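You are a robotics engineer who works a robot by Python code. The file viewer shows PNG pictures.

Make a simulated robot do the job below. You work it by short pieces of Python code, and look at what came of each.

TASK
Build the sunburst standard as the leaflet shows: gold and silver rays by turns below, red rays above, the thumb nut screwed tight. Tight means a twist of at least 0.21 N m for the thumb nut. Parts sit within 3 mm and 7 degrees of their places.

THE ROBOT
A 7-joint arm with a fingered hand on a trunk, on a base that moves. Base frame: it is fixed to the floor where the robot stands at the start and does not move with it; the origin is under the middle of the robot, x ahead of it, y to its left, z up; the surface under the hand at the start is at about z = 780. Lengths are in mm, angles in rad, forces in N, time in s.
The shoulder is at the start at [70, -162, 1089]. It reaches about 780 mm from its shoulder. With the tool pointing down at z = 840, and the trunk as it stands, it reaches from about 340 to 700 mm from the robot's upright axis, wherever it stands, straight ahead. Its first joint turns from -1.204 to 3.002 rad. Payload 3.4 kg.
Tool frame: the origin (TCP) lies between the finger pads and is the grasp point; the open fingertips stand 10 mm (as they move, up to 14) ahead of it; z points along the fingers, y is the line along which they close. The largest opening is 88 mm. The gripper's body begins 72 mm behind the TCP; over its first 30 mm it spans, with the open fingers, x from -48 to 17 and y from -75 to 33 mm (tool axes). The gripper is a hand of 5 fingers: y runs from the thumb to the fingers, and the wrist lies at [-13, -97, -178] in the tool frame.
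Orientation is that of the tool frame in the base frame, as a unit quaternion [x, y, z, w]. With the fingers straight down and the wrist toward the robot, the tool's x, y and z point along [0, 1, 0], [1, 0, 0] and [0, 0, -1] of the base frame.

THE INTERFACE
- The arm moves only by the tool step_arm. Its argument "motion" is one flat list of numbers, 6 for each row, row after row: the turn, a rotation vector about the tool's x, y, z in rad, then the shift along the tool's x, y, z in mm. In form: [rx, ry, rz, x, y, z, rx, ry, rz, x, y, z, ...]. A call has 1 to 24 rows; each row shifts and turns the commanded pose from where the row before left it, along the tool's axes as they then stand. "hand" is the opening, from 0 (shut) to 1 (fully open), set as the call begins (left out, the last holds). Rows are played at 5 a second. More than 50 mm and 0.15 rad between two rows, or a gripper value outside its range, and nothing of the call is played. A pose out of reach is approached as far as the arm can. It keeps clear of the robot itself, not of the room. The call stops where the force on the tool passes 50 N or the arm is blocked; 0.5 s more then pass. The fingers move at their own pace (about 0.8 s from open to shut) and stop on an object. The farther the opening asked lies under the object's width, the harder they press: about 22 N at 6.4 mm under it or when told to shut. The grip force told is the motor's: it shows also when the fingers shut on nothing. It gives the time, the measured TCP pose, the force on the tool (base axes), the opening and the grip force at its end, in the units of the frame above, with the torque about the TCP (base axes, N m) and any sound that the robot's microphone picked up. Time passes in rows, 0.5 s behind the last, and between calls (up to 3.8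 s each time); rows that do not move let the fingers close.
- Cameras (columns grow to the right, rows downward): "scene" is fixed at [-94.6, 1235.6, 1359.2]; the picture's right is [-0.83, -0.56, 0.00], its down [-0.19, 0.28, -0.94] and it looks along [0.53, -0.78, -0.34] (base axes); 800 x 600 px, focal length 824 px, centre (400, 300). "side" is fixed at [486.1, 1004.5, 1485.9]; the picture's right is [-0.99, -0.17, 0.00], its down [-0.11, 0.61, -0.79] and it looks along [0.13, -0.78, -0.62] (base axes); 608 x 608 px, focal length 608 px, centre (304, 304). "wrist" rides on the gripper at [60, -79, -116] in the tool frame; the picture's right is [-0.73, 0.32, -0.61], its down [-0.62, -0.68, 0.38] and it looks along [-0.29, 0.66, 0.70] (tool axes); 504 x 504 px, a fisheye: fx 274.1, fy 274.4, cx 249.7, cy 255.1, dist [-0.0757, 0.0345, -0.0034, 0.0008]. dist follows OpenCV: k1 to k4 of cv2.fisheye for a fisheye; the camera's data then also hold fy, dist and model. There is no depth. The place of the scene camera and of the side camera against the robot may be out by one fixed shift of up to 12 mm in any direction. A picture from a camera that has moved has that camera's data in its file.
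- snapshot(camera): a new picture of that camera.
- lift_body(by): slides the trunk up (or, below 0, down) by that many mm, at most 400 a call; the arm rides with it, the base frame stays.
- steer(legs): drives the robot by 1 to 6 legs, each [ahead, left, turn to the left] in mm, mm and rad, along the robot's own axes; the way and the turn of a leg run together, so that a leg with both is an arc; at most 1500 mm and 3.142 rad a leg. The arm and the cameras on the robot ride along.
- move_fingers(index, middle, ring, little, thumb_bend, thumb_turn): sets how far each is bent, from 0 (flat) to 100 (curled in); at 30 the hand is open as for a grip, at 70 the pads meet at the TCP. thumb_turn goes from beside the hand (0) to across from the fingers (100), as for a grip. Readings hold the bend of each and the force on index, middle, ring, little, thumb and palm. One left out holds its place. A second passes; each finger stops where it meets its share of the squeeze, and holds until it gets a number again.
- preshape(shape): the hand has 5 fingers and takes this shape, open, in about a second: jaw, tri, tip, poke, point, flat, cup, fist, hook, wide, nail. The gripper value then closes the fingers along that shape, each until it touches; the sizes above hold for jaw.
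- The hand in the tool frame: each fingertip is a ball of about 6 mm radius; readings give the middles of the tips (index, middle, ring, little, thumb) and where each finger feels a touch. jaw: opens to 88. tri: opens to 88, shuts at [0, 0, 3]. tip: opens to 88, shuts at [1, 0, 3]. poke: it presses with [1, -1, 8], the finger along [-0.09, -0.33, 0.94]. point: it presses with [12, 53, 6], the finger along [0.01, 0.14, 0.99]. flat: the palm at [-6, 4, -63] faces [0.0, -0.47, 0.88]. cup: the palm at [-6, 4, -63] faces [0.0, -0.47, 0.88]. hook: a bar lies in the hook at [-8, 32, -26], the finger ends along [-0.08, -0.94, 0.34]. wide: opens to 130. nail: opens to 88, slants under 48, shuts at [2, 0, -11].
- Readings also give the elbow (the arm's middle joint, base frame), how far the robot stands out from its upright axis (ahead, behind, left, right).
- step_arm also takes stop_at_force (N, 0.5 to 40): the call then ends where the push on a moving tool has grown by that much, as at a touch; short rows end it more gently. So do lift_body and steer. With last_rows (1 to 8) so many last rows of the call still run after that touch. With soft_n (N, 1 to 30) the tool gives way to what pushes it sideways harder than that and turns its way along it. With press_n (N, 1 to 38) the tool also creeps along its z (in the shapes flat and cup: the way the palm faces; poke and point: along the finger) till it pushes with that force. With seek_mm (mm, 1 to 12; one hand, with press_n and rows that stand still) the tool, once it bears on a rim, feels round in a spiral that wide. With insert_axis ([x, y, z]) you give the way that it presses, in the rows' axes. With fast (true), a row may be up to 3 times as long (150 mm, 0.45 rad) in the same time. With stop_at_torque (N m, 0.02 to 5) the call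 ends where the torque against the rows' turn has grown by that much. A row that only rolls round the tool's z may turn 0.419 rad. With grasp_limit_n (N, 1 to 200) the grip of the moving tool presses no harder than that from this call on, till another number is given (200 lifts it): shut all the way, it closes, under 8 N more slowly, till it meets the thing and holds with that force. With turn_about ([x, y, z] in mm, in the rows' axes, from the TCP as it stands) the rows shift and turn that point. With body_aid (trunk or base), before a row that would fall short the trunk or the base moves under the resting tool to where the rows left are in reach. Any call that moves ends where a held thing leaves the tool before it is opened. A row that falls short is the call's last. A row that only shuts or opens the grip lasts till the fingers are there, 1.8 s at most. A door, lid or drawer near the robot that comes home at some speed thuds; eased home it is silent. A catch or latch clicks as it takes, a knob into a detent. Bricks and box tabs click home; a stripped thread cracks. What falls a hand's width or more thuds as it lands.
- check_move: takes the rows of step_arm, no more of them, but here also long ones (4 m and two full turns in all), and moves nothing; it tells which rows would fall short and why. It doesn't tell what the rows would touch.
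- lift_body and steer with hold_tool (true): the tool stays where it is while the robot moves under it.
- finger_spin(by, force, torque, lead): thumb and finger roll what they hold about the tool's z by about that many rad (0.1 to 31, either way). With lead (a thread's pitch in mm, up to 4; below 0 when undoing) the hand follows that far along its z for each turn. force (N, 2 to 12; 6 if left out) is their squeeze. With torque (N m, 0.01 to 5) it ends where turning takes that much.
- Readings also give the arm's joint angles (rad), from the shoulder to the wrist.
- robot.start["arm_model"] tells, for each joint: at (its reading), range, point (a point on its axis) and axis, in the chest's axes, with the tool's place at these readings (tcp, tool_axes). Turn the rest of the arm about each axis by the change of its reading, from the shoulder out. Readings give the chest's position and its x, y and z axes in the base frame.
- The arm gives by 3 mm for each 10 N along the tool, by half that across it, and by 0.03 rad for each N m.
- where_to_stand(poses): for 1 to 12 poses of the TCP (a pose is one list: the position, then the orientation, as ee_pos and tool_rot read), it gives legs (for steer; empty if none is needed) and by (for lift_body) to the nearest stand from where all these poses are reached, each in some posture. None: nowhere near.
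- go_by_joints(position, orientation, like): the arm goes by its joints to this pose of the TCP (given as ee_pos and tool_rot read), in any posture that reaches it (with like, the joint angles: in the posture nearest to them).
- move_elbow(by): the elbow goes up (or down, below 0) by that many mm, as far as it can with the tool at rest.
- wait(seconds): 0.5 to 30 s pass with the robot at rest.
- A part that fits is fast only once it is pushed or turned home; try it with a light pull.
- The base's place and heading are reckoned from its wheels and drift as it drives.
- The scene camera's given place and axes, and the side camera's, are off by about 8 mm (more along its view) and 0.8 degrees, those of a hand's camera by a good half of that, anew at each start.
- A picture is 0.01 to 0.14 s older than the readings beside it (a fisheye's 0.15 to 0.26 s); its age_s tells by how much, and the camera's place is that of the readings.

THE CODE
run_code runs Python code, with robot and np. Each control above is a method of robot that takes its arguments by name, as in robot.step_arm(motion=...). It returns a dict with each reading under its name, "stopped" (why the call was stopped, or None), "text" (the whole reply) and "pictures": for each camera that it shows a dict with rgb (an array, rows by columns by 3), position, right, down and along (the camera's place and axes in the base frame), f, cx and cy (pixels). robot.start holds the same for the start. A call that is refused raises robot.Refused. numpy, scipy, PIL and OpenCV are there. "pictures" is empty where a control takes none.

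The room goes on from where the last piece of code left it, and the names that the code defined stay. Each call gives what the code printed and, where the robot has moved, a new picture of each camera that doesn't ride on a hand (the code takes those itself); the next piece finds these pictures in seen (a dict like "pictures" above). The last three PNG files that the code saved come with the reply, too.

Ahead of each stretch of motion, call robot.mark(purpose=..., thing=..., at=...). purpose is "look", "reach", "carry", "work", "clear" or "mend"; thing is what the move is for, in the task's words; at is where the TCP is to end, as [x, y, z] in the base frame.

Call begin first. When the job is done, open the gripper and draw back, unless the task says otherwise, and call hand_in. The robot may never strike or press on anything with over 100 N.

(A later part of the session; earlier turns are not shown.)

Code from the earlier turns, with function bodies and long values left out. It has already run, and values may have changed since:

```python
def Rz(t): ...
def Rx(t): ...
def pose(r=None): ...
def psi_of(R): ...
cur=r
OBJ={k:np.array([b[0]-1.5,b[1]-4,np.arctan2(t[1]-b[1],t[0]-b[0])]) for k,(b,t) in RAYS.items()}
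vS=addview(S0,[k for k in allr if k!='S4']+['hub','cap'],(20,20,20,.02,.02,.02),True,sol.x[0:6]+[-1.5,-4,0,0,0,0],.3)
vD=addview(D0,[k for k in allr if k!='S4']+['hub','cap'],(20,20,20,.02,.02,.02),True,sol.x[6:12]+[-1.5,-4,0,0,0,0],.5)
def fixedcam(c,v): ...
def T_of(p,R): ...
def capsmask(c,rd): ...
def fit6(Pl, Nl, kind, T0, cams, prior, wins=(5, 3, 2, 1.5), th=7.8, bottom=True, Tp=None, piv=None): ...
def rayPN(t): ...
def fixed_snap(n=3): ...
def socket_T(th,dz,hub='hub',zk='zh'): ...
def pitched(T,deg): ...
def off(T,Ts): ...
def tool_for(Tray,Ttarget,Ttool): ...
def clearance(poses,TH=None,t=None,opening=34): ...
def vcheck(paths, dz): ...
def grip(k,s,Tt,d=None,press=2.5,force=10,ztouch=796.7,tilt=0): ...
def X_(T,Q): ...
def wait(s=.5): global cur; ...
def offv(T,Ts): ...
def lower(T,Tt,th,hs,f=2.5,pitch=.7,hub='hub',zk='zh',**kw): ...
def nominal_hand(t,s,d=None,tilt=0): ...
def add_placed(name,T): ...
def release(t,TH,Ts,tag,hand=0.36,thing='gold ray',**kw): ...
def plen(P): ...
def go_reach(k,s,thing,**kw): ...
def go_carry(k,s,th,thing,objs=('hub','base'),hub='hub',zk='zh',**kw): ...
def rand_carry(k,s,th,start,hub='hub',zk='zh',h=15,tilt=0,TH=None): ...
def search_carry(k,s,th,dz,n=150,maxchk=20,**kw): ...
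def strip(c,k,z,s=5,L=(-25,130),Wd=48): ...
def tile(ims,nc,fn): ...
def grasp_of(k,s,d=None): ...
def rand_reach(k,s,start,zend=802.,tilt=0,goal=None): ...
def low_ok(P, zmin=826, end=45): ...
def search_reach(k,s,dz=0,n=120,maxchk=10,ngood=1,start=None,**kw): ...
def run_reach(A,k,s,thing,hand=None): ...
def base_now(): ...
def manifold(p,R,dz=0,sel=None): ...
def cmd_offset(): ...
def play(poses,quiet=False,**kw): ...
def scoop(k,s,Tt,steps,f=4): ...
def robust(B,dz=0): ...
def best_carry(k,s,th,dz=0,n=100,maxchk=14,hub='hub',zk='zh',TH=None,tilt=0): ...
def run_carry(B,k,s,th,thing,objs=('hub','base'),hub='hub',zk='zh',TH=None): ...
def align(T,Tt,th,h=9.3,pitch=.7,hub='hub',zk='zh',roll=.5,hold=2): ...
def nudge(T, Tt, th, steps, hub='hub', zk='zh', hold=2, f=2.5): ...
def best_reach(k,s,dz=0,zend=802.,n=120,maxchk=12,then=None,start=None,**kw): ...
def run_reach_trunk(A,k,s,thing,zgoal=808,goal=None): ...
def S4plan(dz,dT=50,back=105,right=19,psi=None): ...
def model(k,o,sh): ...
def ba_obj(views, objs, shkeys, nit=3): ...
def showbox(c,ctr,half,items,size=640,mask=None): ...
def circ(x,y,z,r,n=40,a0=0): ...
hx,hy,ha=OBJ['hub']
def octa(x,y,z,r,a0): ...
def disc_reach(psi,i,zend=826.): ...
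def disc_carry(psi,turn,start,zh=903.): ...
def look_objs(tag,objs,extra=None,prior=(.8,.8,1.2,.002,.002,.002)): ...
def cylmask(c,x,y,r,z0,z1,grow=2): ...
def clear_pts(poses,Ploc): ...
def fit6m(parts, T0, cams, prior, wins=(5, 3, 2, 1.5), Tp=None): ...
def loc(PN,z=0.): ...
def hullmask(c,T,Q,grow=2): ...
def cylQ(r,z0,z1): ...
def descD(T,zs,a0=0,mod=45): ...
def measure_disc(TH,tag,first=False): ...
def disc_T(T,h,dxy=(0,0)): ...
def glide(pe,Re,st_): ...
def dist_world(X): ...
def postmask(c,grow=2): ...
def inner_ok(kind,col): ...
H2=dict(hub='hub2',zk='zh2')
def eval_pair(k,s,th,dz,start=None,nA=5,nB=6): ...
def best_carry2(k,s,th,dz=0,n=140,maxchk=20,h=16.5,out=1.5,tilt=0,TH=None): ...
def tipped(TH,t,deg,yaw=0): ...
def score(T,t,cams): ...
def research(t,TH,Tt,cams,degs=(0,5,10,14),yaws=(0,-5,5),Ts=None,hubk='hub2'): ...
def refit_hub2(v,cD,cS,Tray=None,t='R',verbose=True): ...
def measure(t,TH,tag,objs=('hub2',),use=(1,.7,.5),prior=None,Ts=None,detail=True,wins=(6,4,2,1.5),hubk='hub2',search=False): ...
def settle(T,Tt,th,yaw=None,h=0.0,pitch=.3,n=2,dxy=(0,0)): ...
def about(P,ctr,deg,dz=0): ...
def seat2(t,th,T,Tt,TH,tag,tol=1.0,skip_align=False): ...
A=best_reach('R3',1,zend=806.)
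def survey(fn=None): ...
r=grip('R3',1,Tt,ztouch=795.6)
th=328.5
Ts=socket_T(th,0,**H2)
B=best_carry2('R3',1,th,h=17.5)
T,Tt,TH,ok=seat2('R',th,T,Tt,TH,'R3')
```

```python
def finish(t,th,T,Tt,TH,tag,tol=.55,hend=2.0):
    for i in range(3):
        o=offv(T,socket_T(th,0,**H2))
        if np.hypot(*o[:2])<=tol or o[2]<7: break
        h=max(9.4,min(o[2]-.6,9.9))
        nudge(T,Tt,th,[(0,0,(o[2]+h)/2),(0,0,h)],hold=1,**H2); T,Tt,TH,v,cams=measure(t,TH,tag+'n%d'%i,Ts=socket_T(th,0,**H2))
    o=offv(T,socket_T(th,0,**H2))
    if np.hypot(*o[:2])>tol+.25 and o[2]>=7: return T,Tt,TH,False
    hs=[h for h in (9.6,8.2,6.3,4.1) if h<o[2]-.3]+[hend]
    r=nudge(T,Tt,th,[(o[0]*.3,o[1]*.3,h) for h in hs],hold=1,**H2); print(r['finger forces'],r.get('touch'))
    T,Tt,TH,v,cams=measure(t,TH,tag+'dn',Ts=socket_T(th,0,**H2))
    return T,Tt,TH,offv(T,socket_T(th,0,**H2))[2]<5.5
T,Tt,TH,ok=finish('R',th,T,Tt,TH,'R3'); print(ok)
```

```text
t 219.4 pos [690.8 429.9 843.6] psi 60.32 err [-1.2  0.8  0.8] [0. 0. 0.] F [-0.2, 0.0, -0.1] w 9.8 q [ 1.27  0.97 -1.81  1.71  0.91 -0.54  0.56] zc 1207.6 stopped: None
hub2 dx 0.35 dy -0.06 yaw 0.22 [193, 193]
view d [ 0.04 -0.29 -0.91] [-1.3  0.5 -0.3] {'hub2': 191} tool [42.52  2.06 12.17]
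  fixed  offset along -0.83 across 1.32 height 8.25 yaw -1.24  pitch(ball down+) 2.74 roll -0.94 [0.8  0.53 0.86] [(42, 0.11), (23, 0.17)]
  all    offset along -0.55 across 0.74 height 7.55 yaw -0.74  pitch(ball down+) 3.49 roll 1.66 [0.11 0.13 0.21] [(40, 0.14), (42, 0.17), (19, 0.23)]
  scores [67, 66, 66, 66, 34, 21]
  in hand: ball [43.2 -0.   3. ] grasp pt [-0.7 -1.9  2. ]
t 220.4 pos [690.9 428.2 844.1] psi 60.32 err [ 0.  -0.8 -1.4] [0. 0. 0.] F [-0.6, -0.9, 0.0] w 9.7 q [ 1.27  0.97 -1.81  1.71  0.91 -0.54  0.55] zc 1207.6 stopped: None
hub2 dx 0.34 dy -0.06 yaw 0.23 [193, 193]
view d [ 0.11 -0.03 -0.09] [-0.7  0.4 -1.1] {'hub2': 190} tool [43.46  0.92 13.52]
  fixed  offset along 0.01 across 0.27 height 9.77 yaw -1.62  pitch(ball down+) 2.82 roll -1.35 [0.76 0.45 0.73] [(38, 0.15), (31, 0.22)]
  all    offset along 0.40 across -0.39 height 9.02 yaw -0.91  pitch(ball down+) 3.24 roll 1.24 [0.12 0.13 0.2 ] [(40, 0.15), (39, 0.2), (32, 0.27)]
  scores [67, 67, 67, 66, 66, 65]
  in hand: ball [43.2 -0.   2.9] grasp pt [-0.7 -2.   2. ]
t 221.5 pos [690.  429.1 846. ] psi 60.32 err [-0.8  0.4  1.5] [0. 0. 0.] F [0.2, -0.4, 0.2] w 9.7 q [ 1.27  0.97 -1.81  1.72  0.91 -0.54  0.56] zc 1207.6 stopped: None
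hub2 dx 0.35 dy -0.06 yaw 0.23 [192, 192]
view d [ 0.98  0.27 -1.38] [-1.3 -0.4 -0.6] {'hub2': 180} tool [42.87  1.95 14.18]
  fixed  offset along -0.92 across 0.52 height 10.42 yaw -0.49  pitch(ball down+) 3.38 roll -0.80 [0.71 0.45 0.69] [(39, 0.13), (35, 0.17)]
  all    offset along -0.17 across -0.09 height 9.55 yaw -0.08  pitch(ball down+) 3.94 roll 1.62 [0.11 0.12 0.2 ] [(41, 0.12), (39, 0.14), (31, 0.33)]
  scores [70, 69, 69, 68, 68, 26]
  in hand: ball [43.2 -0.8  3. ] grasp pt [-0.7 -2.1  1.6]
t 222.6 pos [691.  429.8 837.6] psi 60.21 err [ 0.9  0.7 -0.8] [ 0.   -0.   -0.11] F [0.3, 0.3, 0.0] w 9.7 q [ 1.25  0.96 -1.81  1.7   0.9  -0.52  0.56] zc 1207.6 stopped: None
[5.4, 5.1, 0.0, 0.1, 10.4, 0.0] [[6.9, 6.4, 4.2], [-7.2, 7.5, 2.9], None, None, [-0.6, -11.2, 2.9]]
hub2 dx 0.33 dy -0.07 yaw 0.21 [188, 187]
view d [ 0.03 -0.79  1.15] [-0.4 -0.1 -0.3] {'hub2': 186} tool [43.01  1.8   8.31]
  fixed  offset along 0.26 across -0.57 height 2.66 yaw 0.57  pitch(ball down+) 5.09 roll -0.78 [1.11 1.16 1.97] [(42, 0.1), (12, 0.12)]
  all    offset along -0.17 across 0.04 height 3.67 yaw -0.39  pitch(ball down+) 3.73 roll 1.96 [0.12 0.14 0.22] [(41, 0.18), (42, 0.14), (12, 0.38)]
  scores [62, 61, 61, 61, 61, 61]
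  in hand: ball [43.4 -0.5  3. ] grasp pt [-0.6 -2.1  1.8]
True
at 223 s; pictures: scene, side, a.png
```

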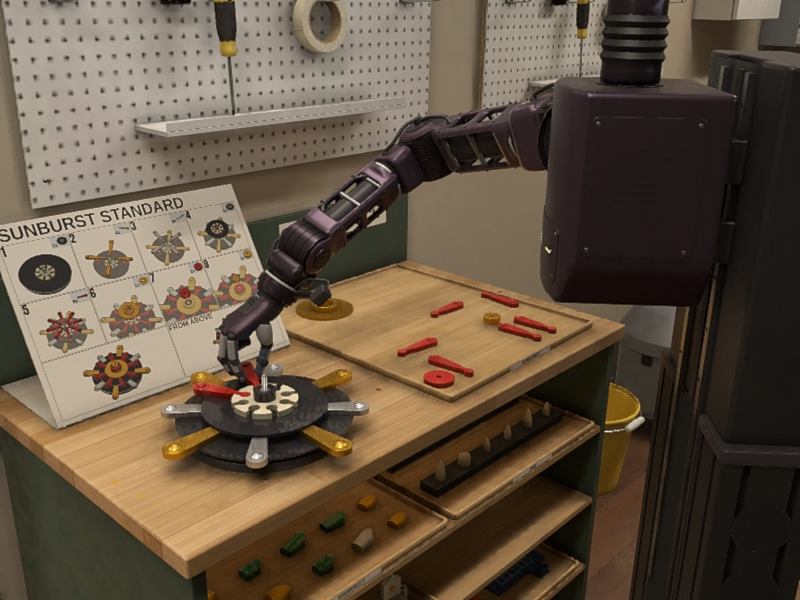

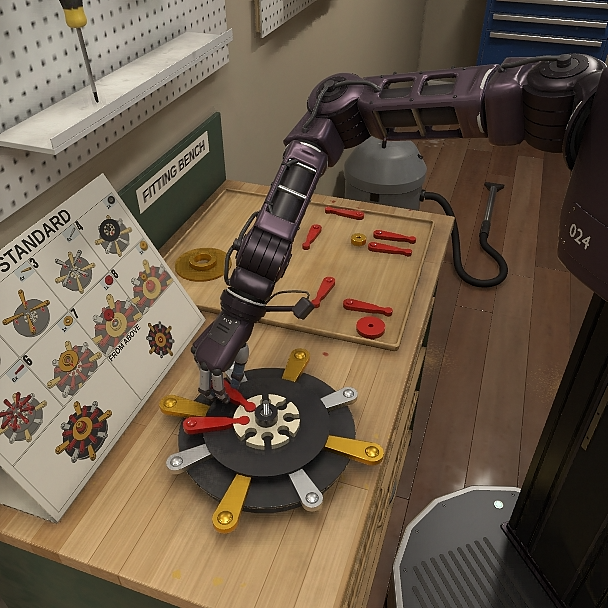

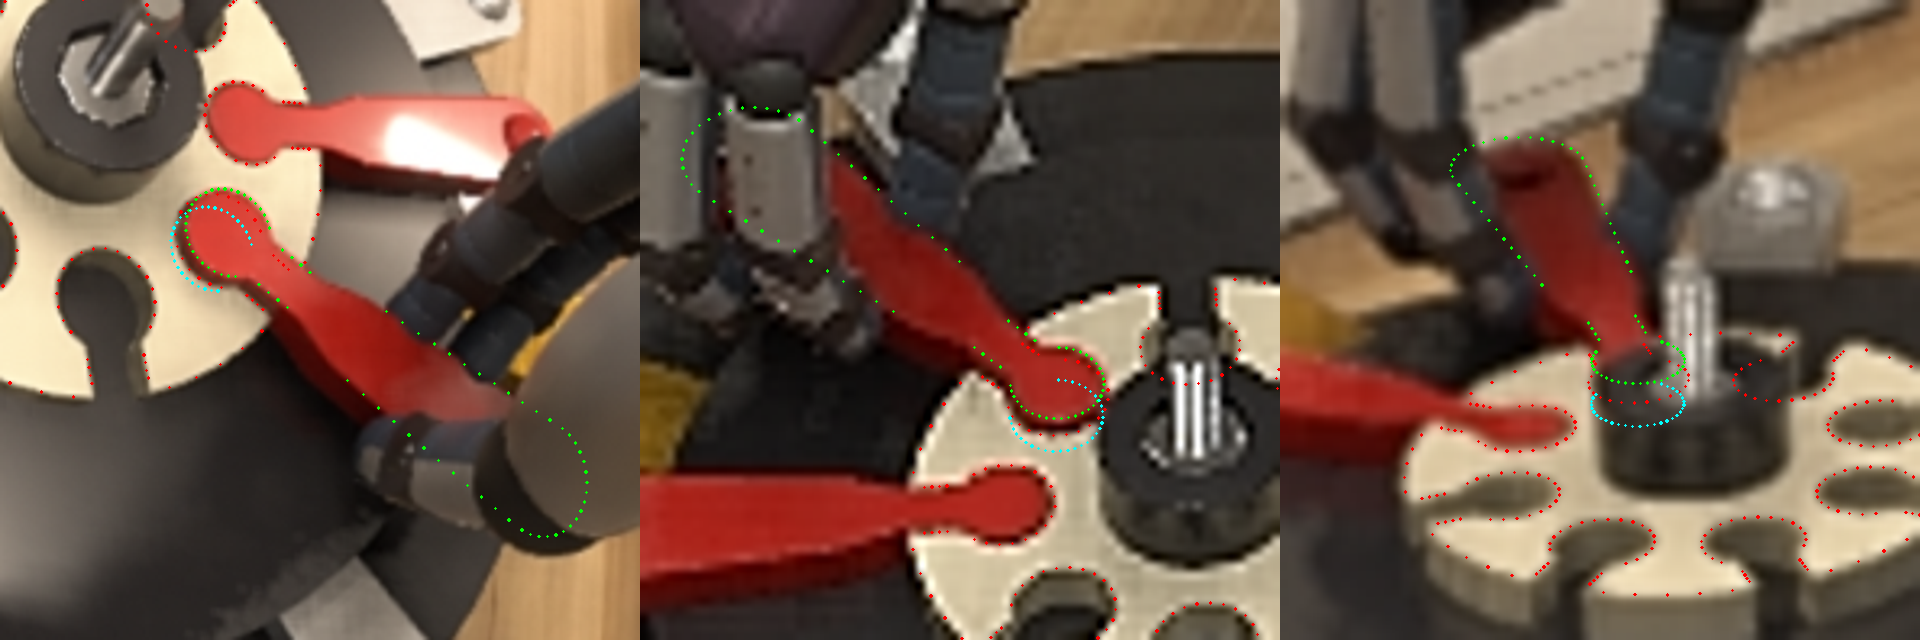

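```python
def finish(t,th,T,Tt,TH,tag,tol=.75,hend=1.8):
    o=offv(T,socket_T(th,0,**H2))
    if np.hypot(*o[:2])>tol and o[2]>9:
        h=max(9.4,min(o[2]-.6,9.9))
        nudge(T,Tt,th,[(o[0]*.2,o[1]*.2,(o[2]+h)/2),(o[0]*.2,o[1]*.2,h)],hold=1,**H2); T,Tt,TH,v,cams=measure(t,TH,tag+'n',Ts=socket_T(th,0,**H2)); o=offv(T,socket_T(th,0,**H2))
        if np.hypot(*o[:2])>tol+.15 and o[2]>8.3: return T,Tt,TH,False
    hs=[h for h in (9.6,8.2,6.3,4.1) if h<o[2]-.3]+[hend]; pt=np.degrees(np.arcsin(T[2,0])); P=[]; yw=np.arctan2(*(socket_T(th,0,**H2)[:3,:3].T@T[:3,0])[[1,0]])
    for h in hs:
        f=float(np.clip((7.5-h)/(7.5-hend),0,1))
        Tg=pitched(socket_T(th,h,**H2)@T_of([o[0]*.3,o[1]*.3,0],Rz(yw*(1-f))),pt+(1.-pt)*f)@T_of(np.zeros(3),Rx(np.arcsin(T[2,1]))); P.append(tool_for(T,Tg,Tt))
    r=play(P+[P[-1]],stop_at_force=2.5); print(r['finger forces'],r.get('touch'))
    T,Tt,TH,v,cams=measure(t,TH,tag+'dn',Ts=socket_T(th,0,**H2))
    return T,Tt,TH,offv(T,socket_T(th,0,**H2))[2]<5.5
r=settle(T,Tt,th,h=1.6,pitch=1.2,yaw=0,dxy=(-.1,0))
T,Tt,TH,v,cams=release('R',TH,Ts,'R3rel',hand=0.33,thing='red ray'); add_placed('pR328',T)
```

```text
t 223.7 pos [692.4 429.1 833.8] psi 60.46 err [ 1.1 -0.8  0.2] [-0.15 -0.03 -0.12] F [-0.2, -0.2, 0.4] w 9.6 q [ 1.32  0.95 -1.89  1.66  1.03 -0.47  0.49] zc 1205.0 stopped: None
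t 225.2 [692.2, 429.0, 833.8] F [0.4, 0.1, -0.3] M [-0.03, 0.01, 0.0] w 31.6 grip 0.0 [0.0, 0.1, 0.1, 0.0, 0.0, 0.0] tips [[7.0, 21.0, 2.8], [-6.7, 20.0, 2.6], [0.3, -22.1, 2.5]] touch None None {'mean force': [0.19, 0.01, -0.2]}
hub2 dx 0.33 dy -0.35 yaw -0.34 [188, 186]
view d [-0.73 -0.37 -0.25] [-0.8  0.5  1.4] {'hub2': 182} tool [43.25  2.67  3.04]
  fixed  offset along 0.13 across -0.20 height 1.43 yaw 1.13  pitch(ball down+) -1.09 roll 1.65 [1.28 1.2  1.73] [(55, 0.16), (36, 0.16)]
  all    offset along -0.10 across -0.29 height 1.39 yaw 1.18  pitch(ball down+) -1.14 roll 1.73 [0.14 0.14 0.23] [(50, 0.15), (55, 0.19), (36, 0.17)]
  scores [89, 88, 88, 88, 88, 88]
  in hand: ball [43.4 -0.9  1.9] grasp pt [-0.6 -2.   2.6]
at 225 s; pictures: scene, side, a.png
```

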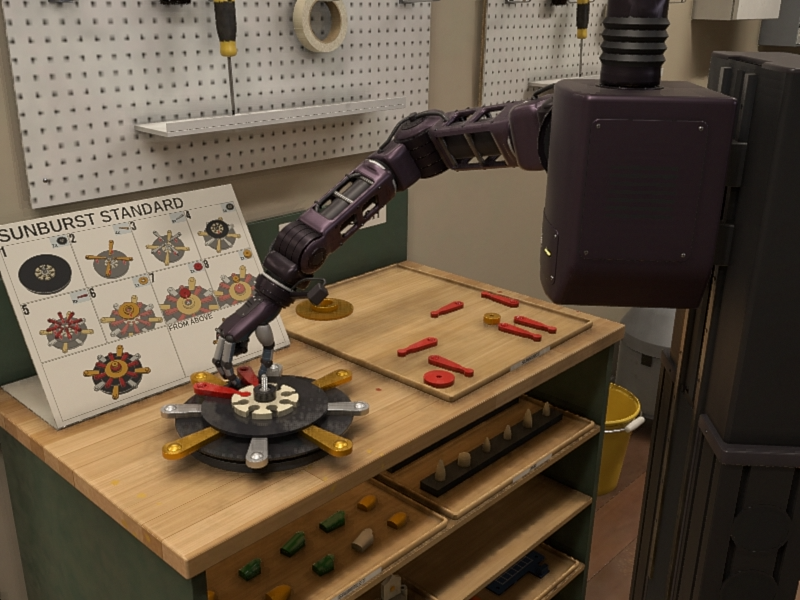

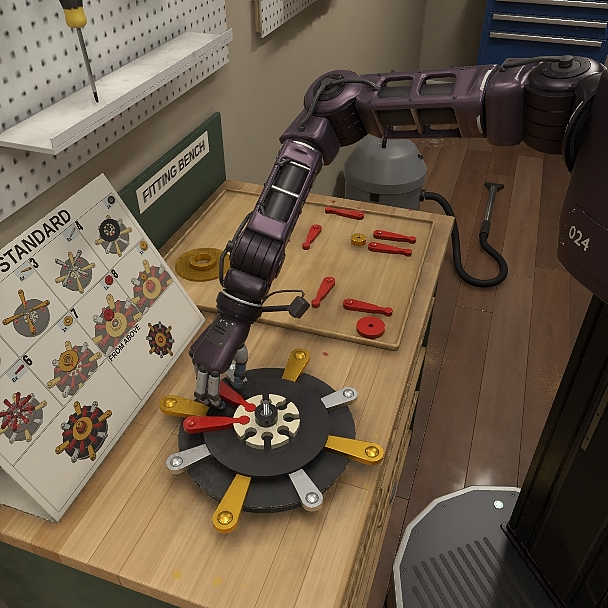

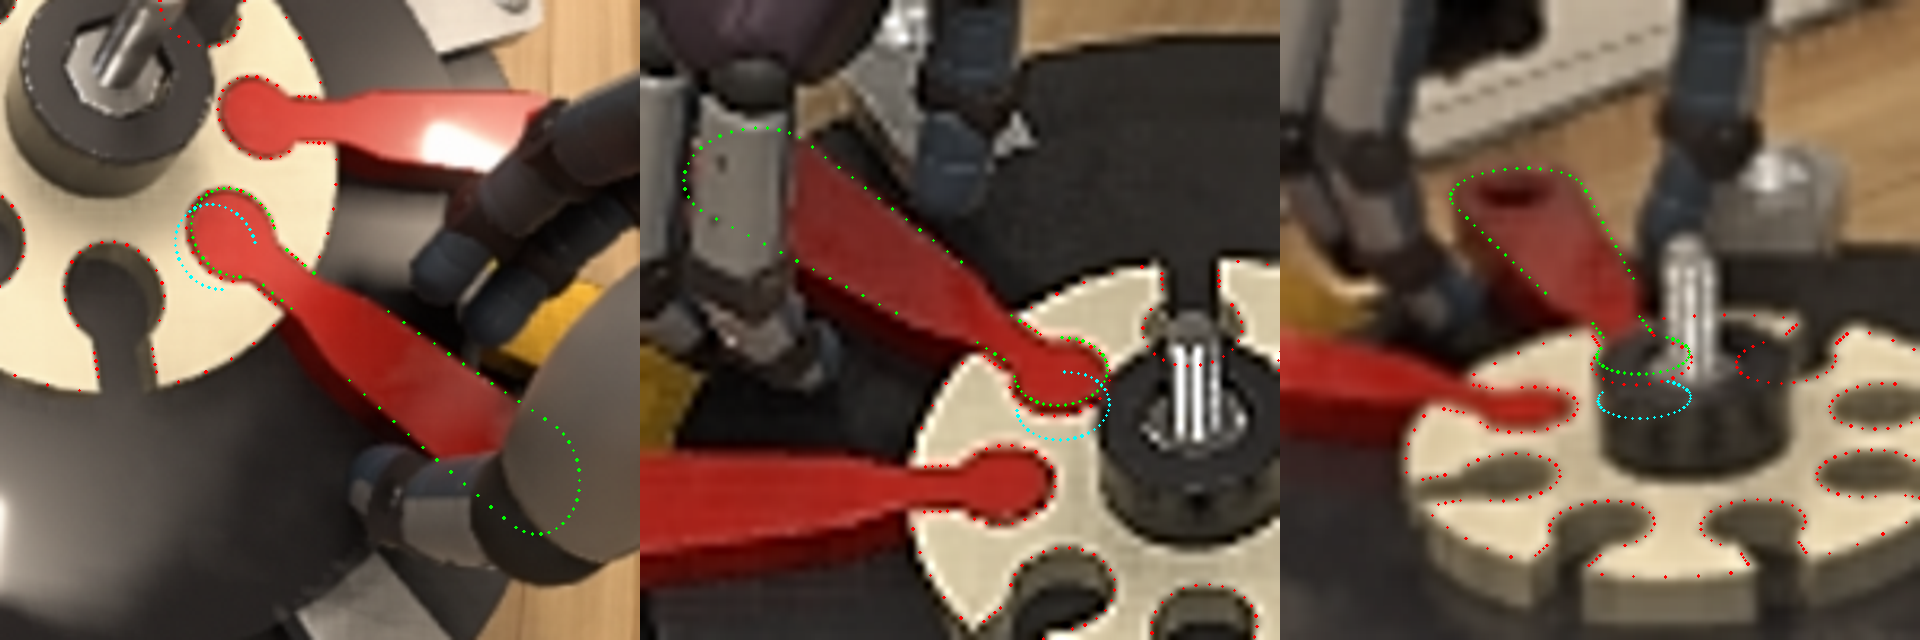

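```python
def reach2(k,s,zend=806.,dz=0,**kw):
    p,R=pose(); st=(p+[0,0,8],R); A=best_reach(k,s,zend=zend,start=st,dz=dz,**kw)
    return None if A is None else [st]+A
A=reach2('R7',1)
print(np.array([[*q,psi_of(Q)] for q,Q in A]).round(0)[:5])
v,Tt=run_reach(A,'R7',1,'red ray'); survey()
```

```text
reach 0 20.2 [[692.0, 429.0, 873.0, 60.0], [685.0, 160.0, 858.0, 3.0], [637.0, -78.0, 854.0, -4.0]] 50 
[[692. 429. 842.  60.]
 [692. 417. 857.  58.]
 [691. 381. 866.  50.]
 [690. 345. 867.  43.]
 [689. 309. 867.  35.]]
16 {'post': 50, 'leaflet': 92, 'wall': 210}
t 228.9 pos [638.8 -79.  805.3] psi -3.81 err [ 1.3 -0.7 -0.7] [ 0.08 -0.08  0.57] F [-0.2, 0.5, -0.4] w 31.6 q [ 1.48  1.84 -2.42  1.44  0.31 -0.04  1.52] zc 1203.8 stopped: None
elbow [377.0, -54.9, 1189.9] [[7.0, 21.0, 2.8], [-6.7, 20.0, 2.6], [0.3, -22.1, 2.5]]
view d [-0.11  0.1   0.08] [-0.5  0.8  1.5] {'R7': 51, 'R8': 73}
[638.7 -78.8 805.3] [637.5 -78.3] -4.4
hub2 dx 0.34 dy -0.32 yaw -0.31 [216, 196]
pR13 offset along -0.06 across -0.22 height 0.55 yaw -0.24 [(78, 0.17), (59, 0.25)]
pR328 offset along -0.11 across -0.43 height 0.94 yaw 1.79 [(73, 0.21), (41, 0.12)]
at 229 s; pictures: scene, side, a.png
```

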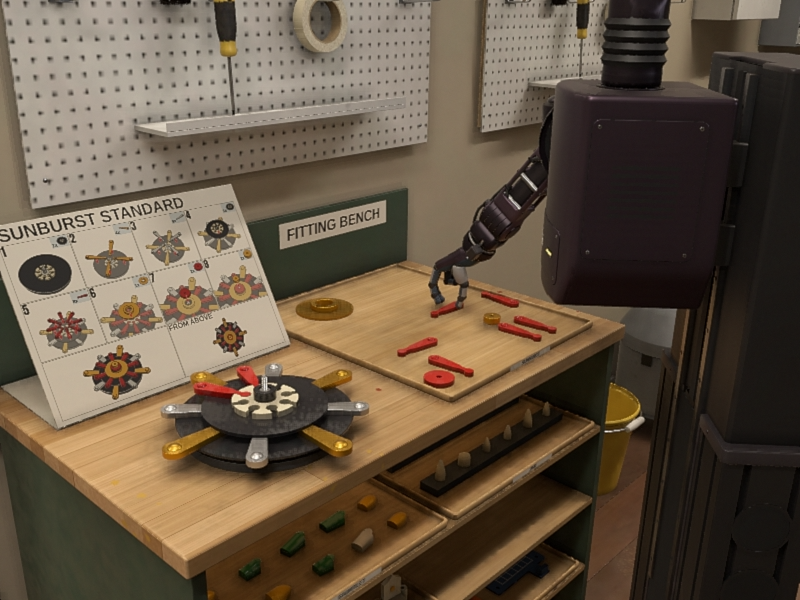

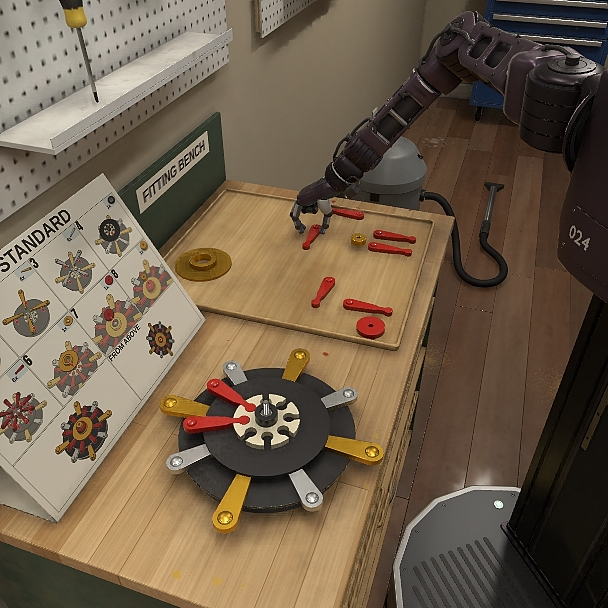

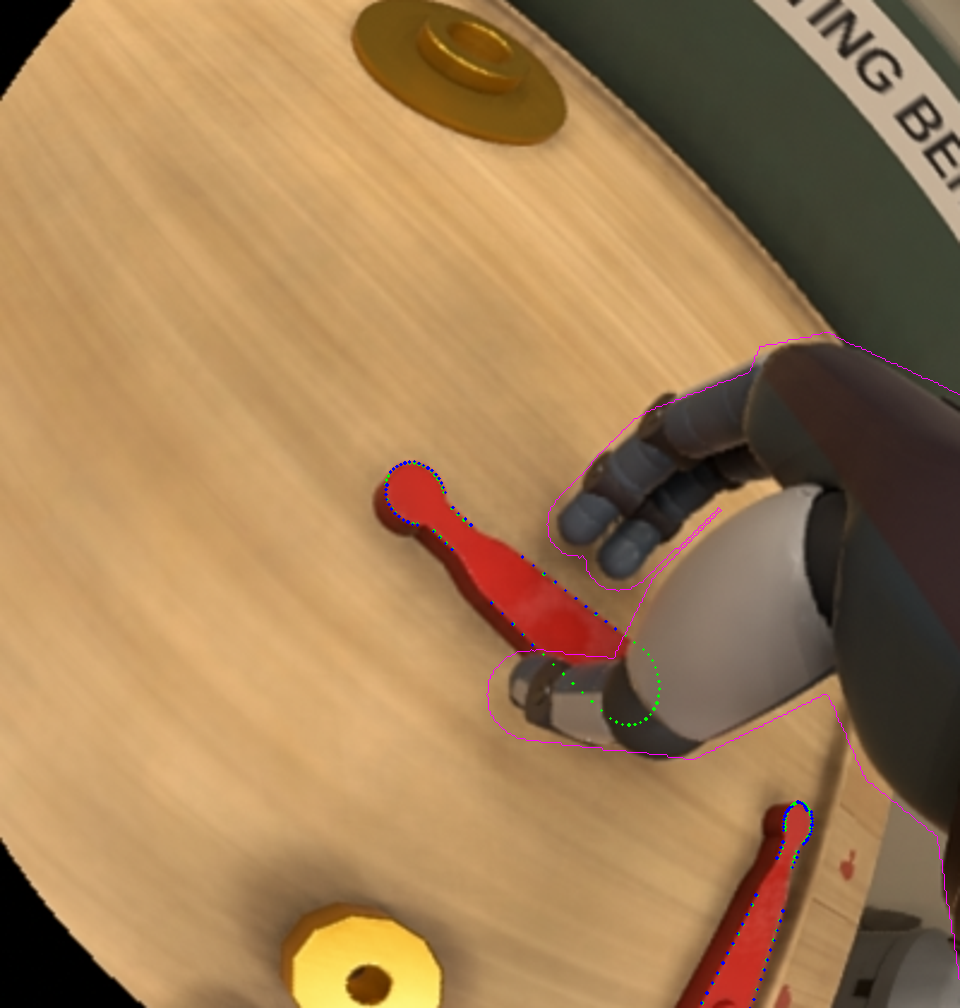

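```python
r=grip('R7',1,Tt,ztouch=795.6)
assert r['finger forces'][4]>5
th=283.5; Ts=socket_T(th,0,**H2); B=best_carry2('R7',1,th,h=17.5,out=1.)
T,Tt,TH,v,cams=run_carry(B,'R7',1,th,'red ray',objs=('hub2',),**H2)
```

```text
t 230.9 [637.9, -77.8, 796.7] F [-0.6, -0.4, -0.5] M [-0.02, 0.02, 0.03] w 31.6 grip 0.0 [0.0, 0.1, 0.0, 0.1, 0.1, 0.0] tips [[7.0, 21.0, 2.8], [-6.7, 20.0, 2.6], [0.3, -22.1, 2.5]] touch None None {'mean force': [-0.5, 0.0, 0.52]}
t 233.2 [637.5, -78.1, 796.4] F [0.1, -0.7, 1.9] M [0.01, 0.03, 0.0] w 14.4 grip 9.9 [4.3, 4.7, 0.0, 0.0, 11.0, 0.0] tips [[6.8, 10.7, 3.4], [-7.6, 11.2, 3.8], [-0.6, -15.7, 2.4]] touch [[6.9, 7.5, 3.1], [-7.9, 7.2, 2.6], None, None, [0.8, -12.0, 3.6]] None {'mean force': [-0.45, -0.15, 2.47]}
carry 0 22.0 [[638.0, -78.0, 845.0, -5.0], [617.0, 178.0, 853.0, 9.0], [654.0, 359.0, 880.0, 16.0]] 10 
t 237.3 pos [647.4 392.6 846.4] psi 15.53 err [ 1.8  0.5 -2.5] [-0.16 -0.02  0.  ] F [0.1, 0.6, 0.1] w 14.3 q [ 1.33  0.97 -1.96  2.07  0.43 -1.17  1.76] zc 1202.5 stopped: None
[4.5, 5.0, 0.0, 0.0, 9.5, 0.1] [[7.2, 7.1, 3.0], [-7.2, 7.8, 3.2], None, None, [-1.3, -11.0, 2.4]] elbow [567.8, 125.2, 1147.0]
hub2 dx 0.34 dy -0.32 yaw -0.30 [203, 190]
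view d [-0.05  0.51  0.18] [0.3 0.4 0.1] {'hub2': 185} tool [44.32  3.4  16.1 ]
  fixed  offset along 1.69 across 3.14 height 15.76 yaw -1.53  pitch(ball down+) -2.09 roll 0.51 [0.54 0.28 0.38] [(62, 0.16), (42, 0.09)]
  all    offset along 1.49 across 3.48 height 16.00 yaw -1.61  pitch(ball down+) -1.96 roll 1.20 [0.13 0.18 0.27] [(40, 0.16), (63, 0.14), (40, 0.25)]
  scores [82, 81, 81, 81, 81, 81]
  in hand: ball [42.8  2.   0. ] grasp pt [-1.1 -1.2  1.6]
at 237 s; pictures: scene, side, a.png
```

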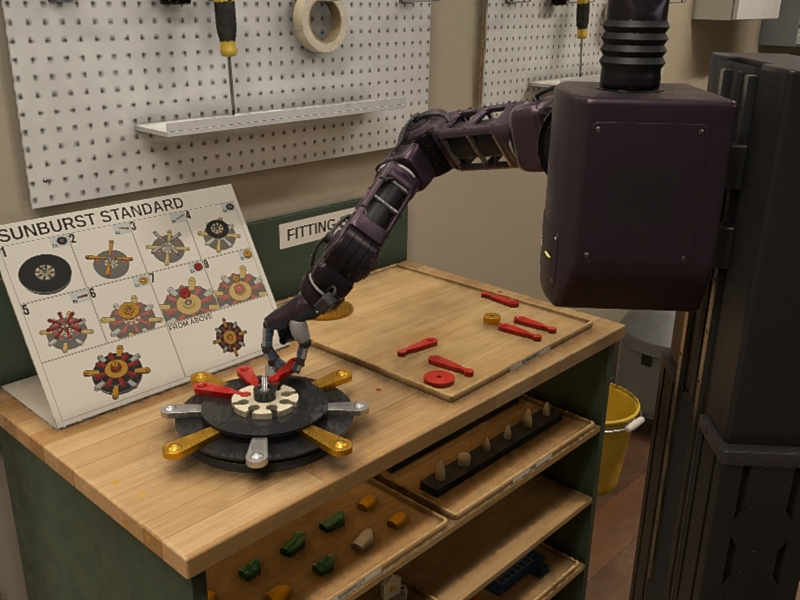

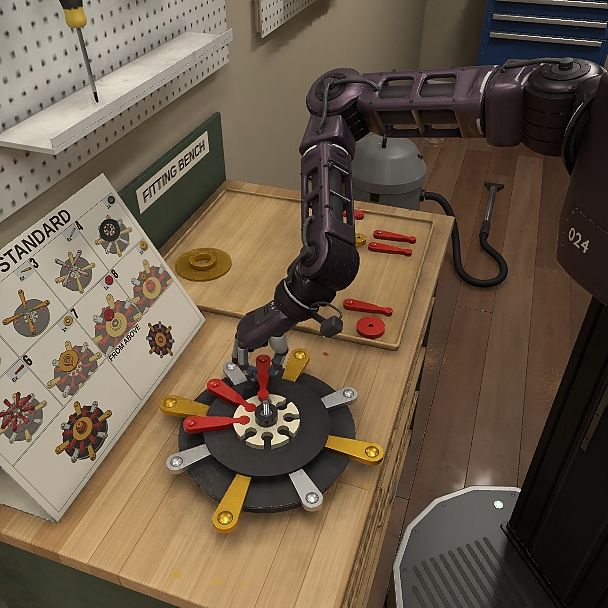

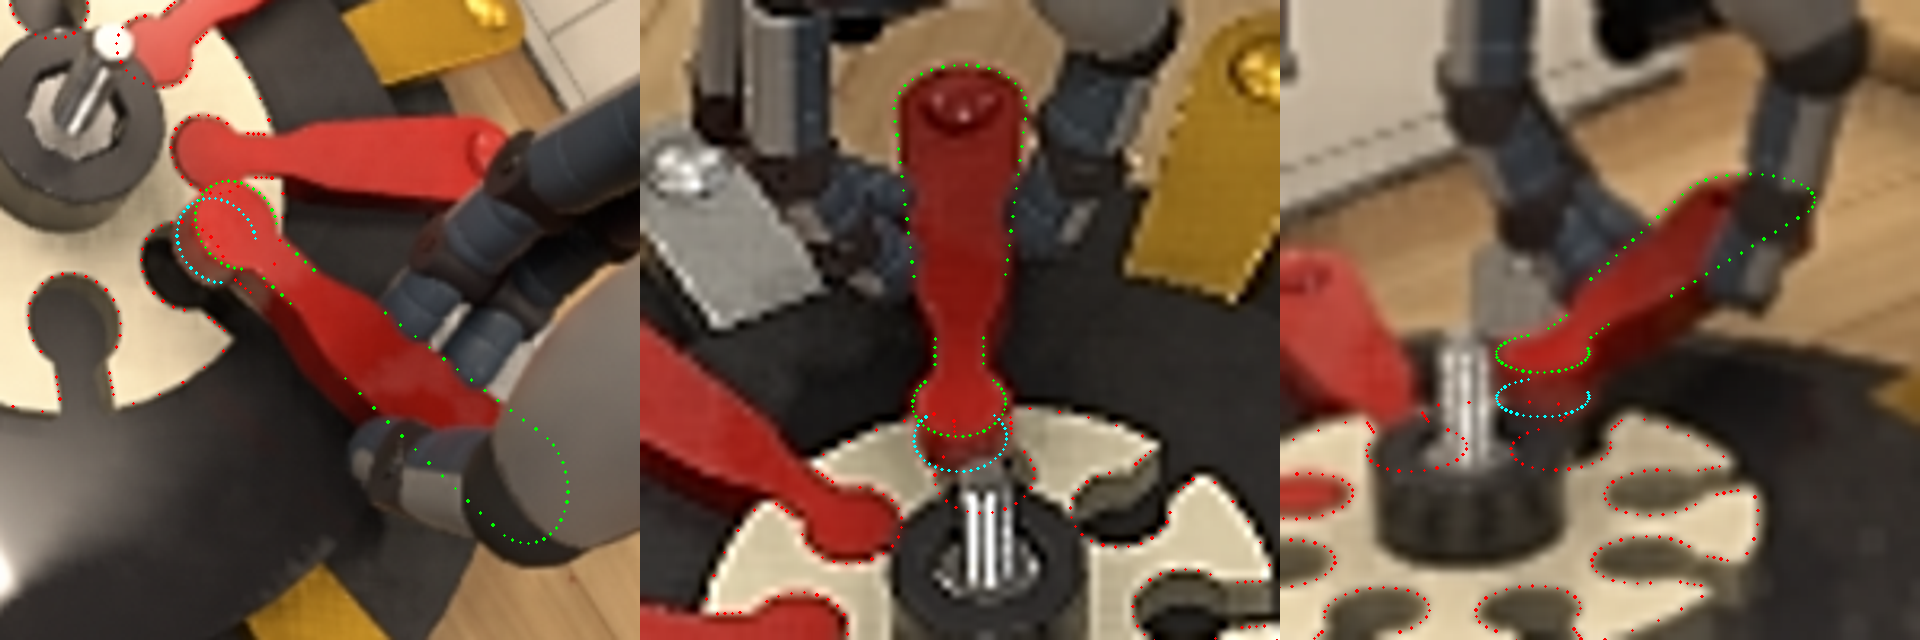

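```python
def seat3(t,th,T,Tt,TH,tag):
    r=align(T,Tt,th,h=11.,pitch=1.2,**H2)
    if r is None: return T,Tt,TH,False
    T,Tt,TH,v,cams=measure(t,TH,tag+'b',Ts=socket_T(th,0,**H2))
    return finish(t,th,T,Tt,TH,tag)
T,Tt,TH,ok=seat3('R',th,T,Tt,TH,'R7'); print(ok)
if ok and offv(T,Ts)[2]<3.2 and abs(np.degrees(np.arctan2(*(Ts[:3,:3].T@T[:3,0])[[1,0]])))<1.6:
    T,Tt,TH,v,cams=release('R',TH,Ts,'R7rel',hand=0.33,thing='red ray'); add_placed('pR283',T)
```

```text
t 238.2 pos [644.1 393.4 843.6] psi 17.22 err [-0.7 -0.2 -0.2] [0.08 0.31 0.1 ] F [-0.7, -0.3, -0.3] w 14.3 q [ 1.34  0.95 -1.97  2.06  0.46 -1.2   1.71] zc 1202.5 stopped: None
hub2 dx 0.33 dy -0.33 yaw -0.33 [203, 181]
view d [-0.15 -0.05 -0.17] [-0.5  0.6  0.3] {'hub2': 190} tool [43.39  0.17 12.96]
  fixed  offset along 0.65 across -1.21 height 10.97 yaw 0.22  pitch(ball down+) 0.79 roll 0.17 [0.54 0.28 0.41] [(57, 0.1), (46, 0.18)]
  all    offset along 0.42 across -1.30 height 11.13 yaw 0.32  pitch(ball down+) 0.76 roll 0.36 [0.12 0.2  0.3 ] [(40, 0.19), (58, 0.11), (48, 0.17)]
  scores [86, 85, 85, 85, 85, 85]
  in hand: ball [43.   1.7 -0.5] grasp pt [-0.9 -1.3  1.3]
t 239.0 pos [644.6 393.9 842.1] psi 17.22 err [-0.4 -0.1 -0.3] [0. 0. 0.] F [0.2, -0.7, -0.2] w 13.9 q [ 1.34  0.94 -1.97  2.05  0.46 -1.19  1.71] zc 1202.5 stopped: None
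hub2 dx 0.33 dy -0.33 yaw -0.33 [203, 181]
view d [-0.05 -0.16  0.27] [-0.4  0.3  0.2] {'hub2': 188} tool [43.15  0.87 11.93]
  fixed  offset along -0.01 across -0.38 height 9.41 yaw 0.05  pitch(ball down+) 1.10 roll 0.67 [0.57 0.27 0.41] [(58, 0.11), (52, 0.15)]
  all    offset along 0.20 across -0.21 height 9.46 yaw 0.07  pitch(ball down+) 1.00 roll 0.82 [0.13 0.19 0.28] [(41, 0.2), (58, 0.15), (50, 0.21)]
  scores [85, 84, 84, 84, 84, 83]
  in hand: ball [43.   2.2  0.1] grasp pt [-0.9 -1.1  1.8]
t 240.2 pos [644.  394.6 834.8] psi 17.22 err [-0.7  0.5  0.4] [-0.   -0.    0.07] F [-0.5, -0.4, -0.2] w 13.9 q [ 1.32  0.93 -1.97  2.04  0.44 -1.18  1.72] zc 1202.5 stopped: None
[4.3, 5.6, 0.0, 0.0, 9.8, 0.0] [[6.2, 6.4, 3.0], [-7.0, 7.2, 2.9], None, None, [-0.5, -11.0, 2.6]]
hub2 dx 0.33 dy -0.32 yaw -0.32 [204, 170]
view d [ 0.16 -0.54  0.78] [-0.6 -0.6  0.2] {'hub2': 184} tool [42.8   0.65  5.23]
  fixed  offset along 0.09 across -0.17 height 2.31 yaw -0.73  pitch(ball down+) 1.32 roll 0.74 [0.72 0.32 0.74] [(50, 0.19), (20, 0.18)]
  all    offset along -0.12 across -0.38 height 2.31 yaw -0.26  pitch(ball down+) 1.60 roll 0.86 [0.15 0.24 0.4 ] [(42, 0.2), (49, 0.21), (24, 0.4)]
  scores [65, 64, 64, 64, 64, 63]
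  in hand: ball [43.   2.2  0.6] grasp pt [-0.9 -1.3  1.8]
True
t 241.8 [644.0, 394.3, 835.0] F [-0.2, -0.4, -0.9] M [0.0, 0.0, 0.05] w 29.0 grip 0.0 [0.0, 0.1, 0.1, 0.1, 0.1, 0.0] tips [[7.1, 21.2, 3.2], [-6.9, 21.0, 3.0], [0.2, -20.9, 3.1]] touch None None {'mean force': [0.04, 0.07, 0.18]}
hub2 dx 0.26 dy -0.35 yaw -0.51 [203, 168]
view d [ 0.27 -0.37 -0.26] [-0.7  0.3  0.4] {'hub2': 185} tool [42.91  0.97  4.31]
  fixed  offset along 0.58 across -0.20 height 0.93 yaw -0.48  pitch(ball down+) -0.78 roll 1.15 [0.62 0.3  0.65] [(70, 0.14), (29, 0.14)]
  all    offset along 0.07 across -0.28 height 1.43 yaw -0.54  pitch(ball down+) -0.96 roll 1.51 [0.16 0.24 0.39] [(49, 0.17), (71, 0.12), (29, 0.19)]
  scores [82, 82, 80, 80, 80, 80]
  in hand: ball [42.9  2.1  0.6] grasp pt [-0.8 -1.7  3.7]
at 242 s; pictures: scene, side, a.png
```

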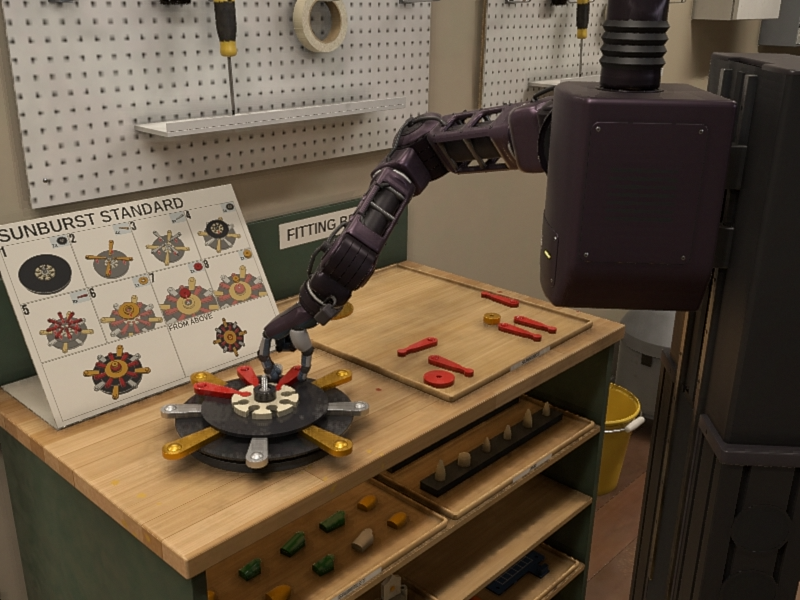

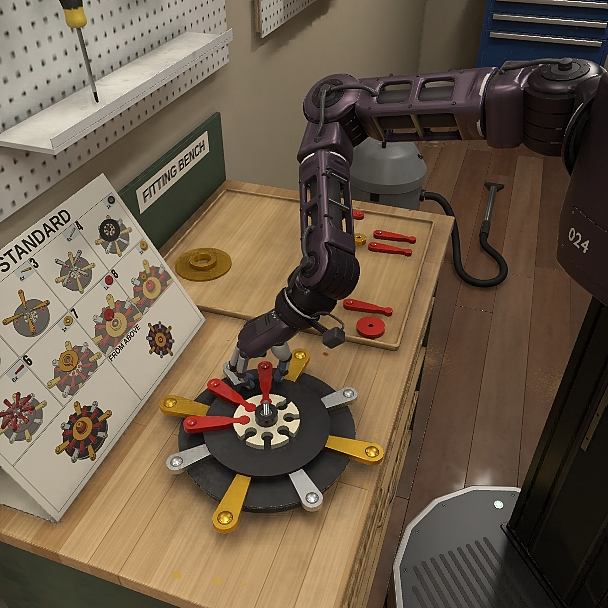

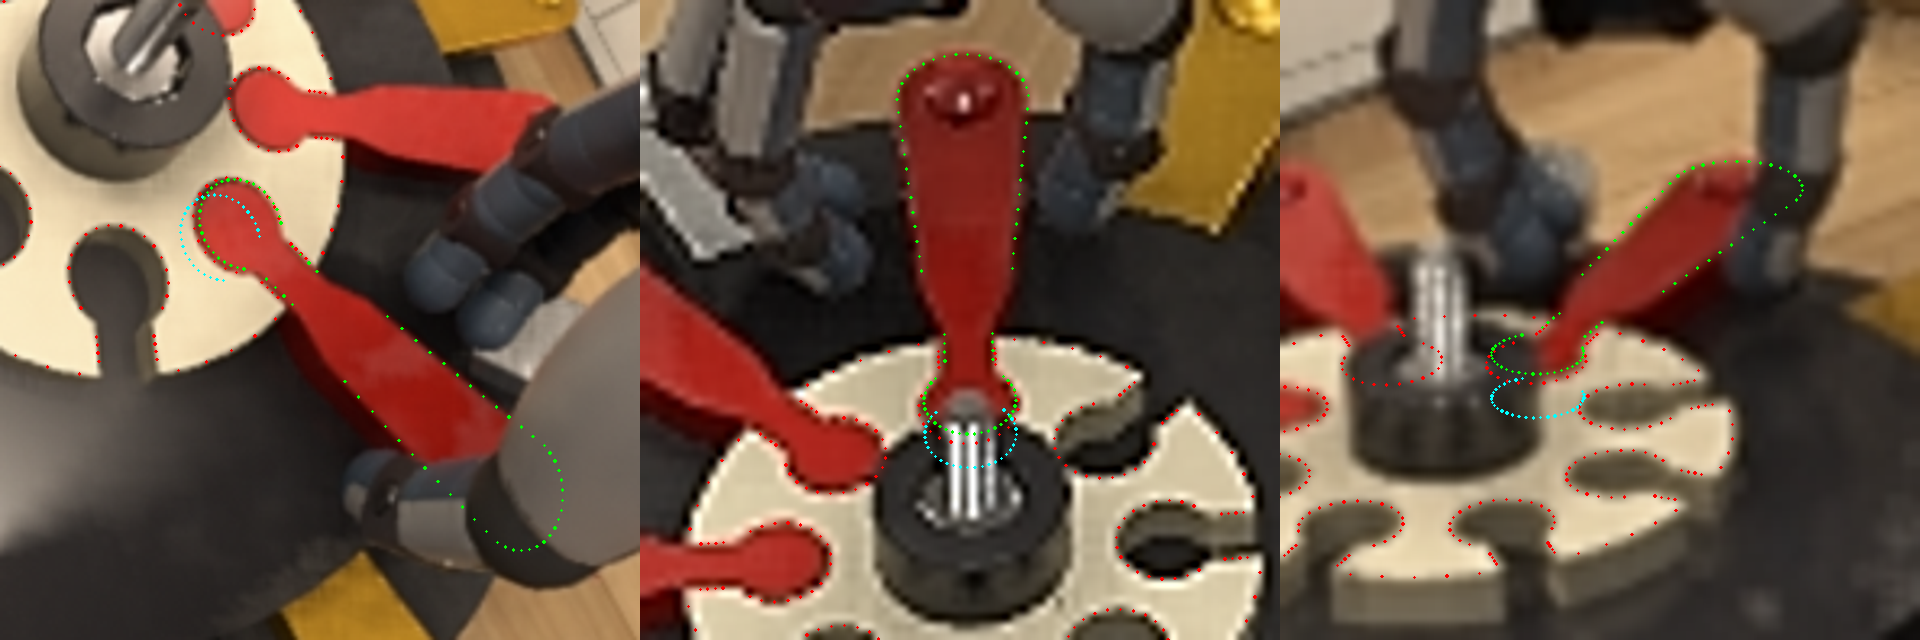

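```python
def plan_pair(k,s,th,dz=0,nA=6,**kw):
    # a reach for which a carry is also known to pass
    for i in range(nA):
        A=reach2(k,s,dz=dz,**kw)
        if A is None: continue
        st2=(np.r_[A[-1][0][:2],796.],A[-1][1]); TH0=nominal_hand('R',s); CB=[]
        for j in range(80):
            B,via=rand_carry(k,s,th,st2,h=17.5,**H2)
            if low_ok([st2]+B,end=60): CB.append((len(B)+plen(B)/100,B))
        CB.sort(key=lambda x:x[0]); m=0
        for sc,B in CB:
            if min(clearance(B[:-4],TH0,'R',24).values())<16: continue
            why=[vcheck([A,B+[(B[-1][0]-[0,0,18],B[-1][1])]],dz+d) for d in (0,14,-14)]; m+=1
            if not any(why): print('pair ok',len(A),len(B),m); return A
            if m>=10: break
        print('no carry',[w[:80] for w in why])
A=plan_pair('R6',-1,193.5,nA=2)
if A: print(np.array([[*q,psi_of(Q)] for q,Q in A]).round(0))
```

```text
reach 0 24.1 [[644.0, 394.0, 870.0, 17.0], [635.0, 235.0, 861.0, 44.0], [590.0, 109.0, 858.0, 161.0]] 47 
pair ok 22 14 1
[[644. 394. 843.  17.]
 [643. 383. 859.  19.]
 [641. 343. 866.  26.]
 [638. 303. 865.  33.]
 [636. 275. 864.  41.]
 [633. 255. 863.  48.]
 [630. 239. 862.  56.]
 [627. 225. 861.  63.]
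 [624. 213. 861.  71.]
 [621. 202. 861.  79.]
 [619. 192. 860.  86.]
 [616. 183. 860.  94.]
 [613. 174. 860. 101.]
 [610. 166. 859. 109.]
 [607. 158. 858. 116.]
 [604. 149. 857. 124.]
 [601. 141. 855. 132.]
 [598. 133. 851. 139.]
 [595. 125. 845. 147.]
 [592. 117. 836. 154.]
 [590. 111. 820. 160.]
 [590. 109. 806. 161.]]
at 242 s; pictures: scene, side
```

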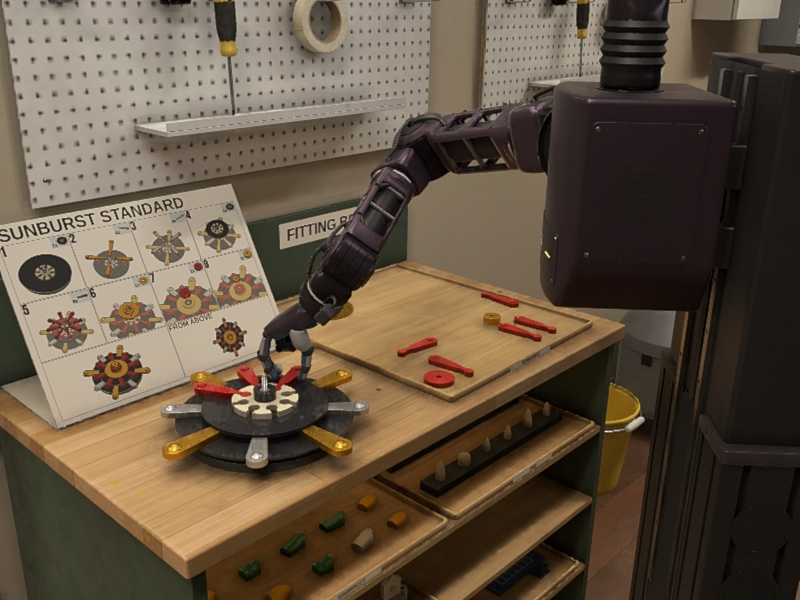

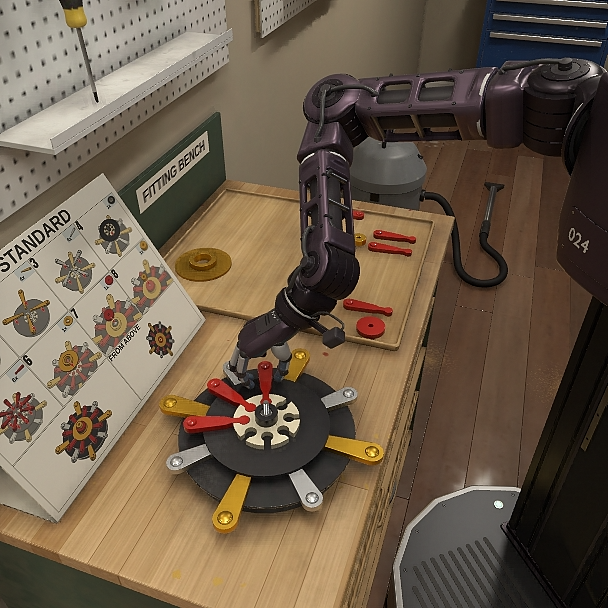

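```python
v,Tt=run_reach(A,'R6',-1,'red ray'); survey()
```

```text
22 {'post': 47, 'leaflet': 142, 'wall': 204}
t 246.7 pos [589.2 107.8 807.3] psi 161.29 err [-0.5 -1.5  1.3] [-0.23  0.12  0.04] F [-0.2, -0.1, -0.2] w 29.0 q [ 1.32  1.32 -2.15  1.35  2.19 -1.27 -2.58] zc 1211.0 stopped: None
elbow [511.0, 31.4, 1171.9] [[7.1, 21.2, 3.2], [-6.9, 21.0, 3.0], [0.2, -20.9, 3.1]]
view d [ 0.73  0.77 -1.08] [ 1.3 -0.2 -0.9] {'R4': 77, 'R5': 48, 'R1': 38, 'R6': 35}
[590.  108.8 806.3] [589.7 109.3] 161.2
hub2 dx 0.25 dy -0.34 yaw -0.51 [216, 191]
pR13 offset along -0.09 across -0.30 height 0.62 yaw -0.01 [(79, 0.22), (59, 0.28)]
pR283 offset along 0.08 across -0.21 height 0.51 yaw -0.39 [(56, 0.14), (46, 0.17)]
pR328 offset along -0.05 across -0.42 height 0.87 yaw 1.69 [(72, 0.2), (41, 0.15)]
at 247 s; pictures: scene, side, a.png
```

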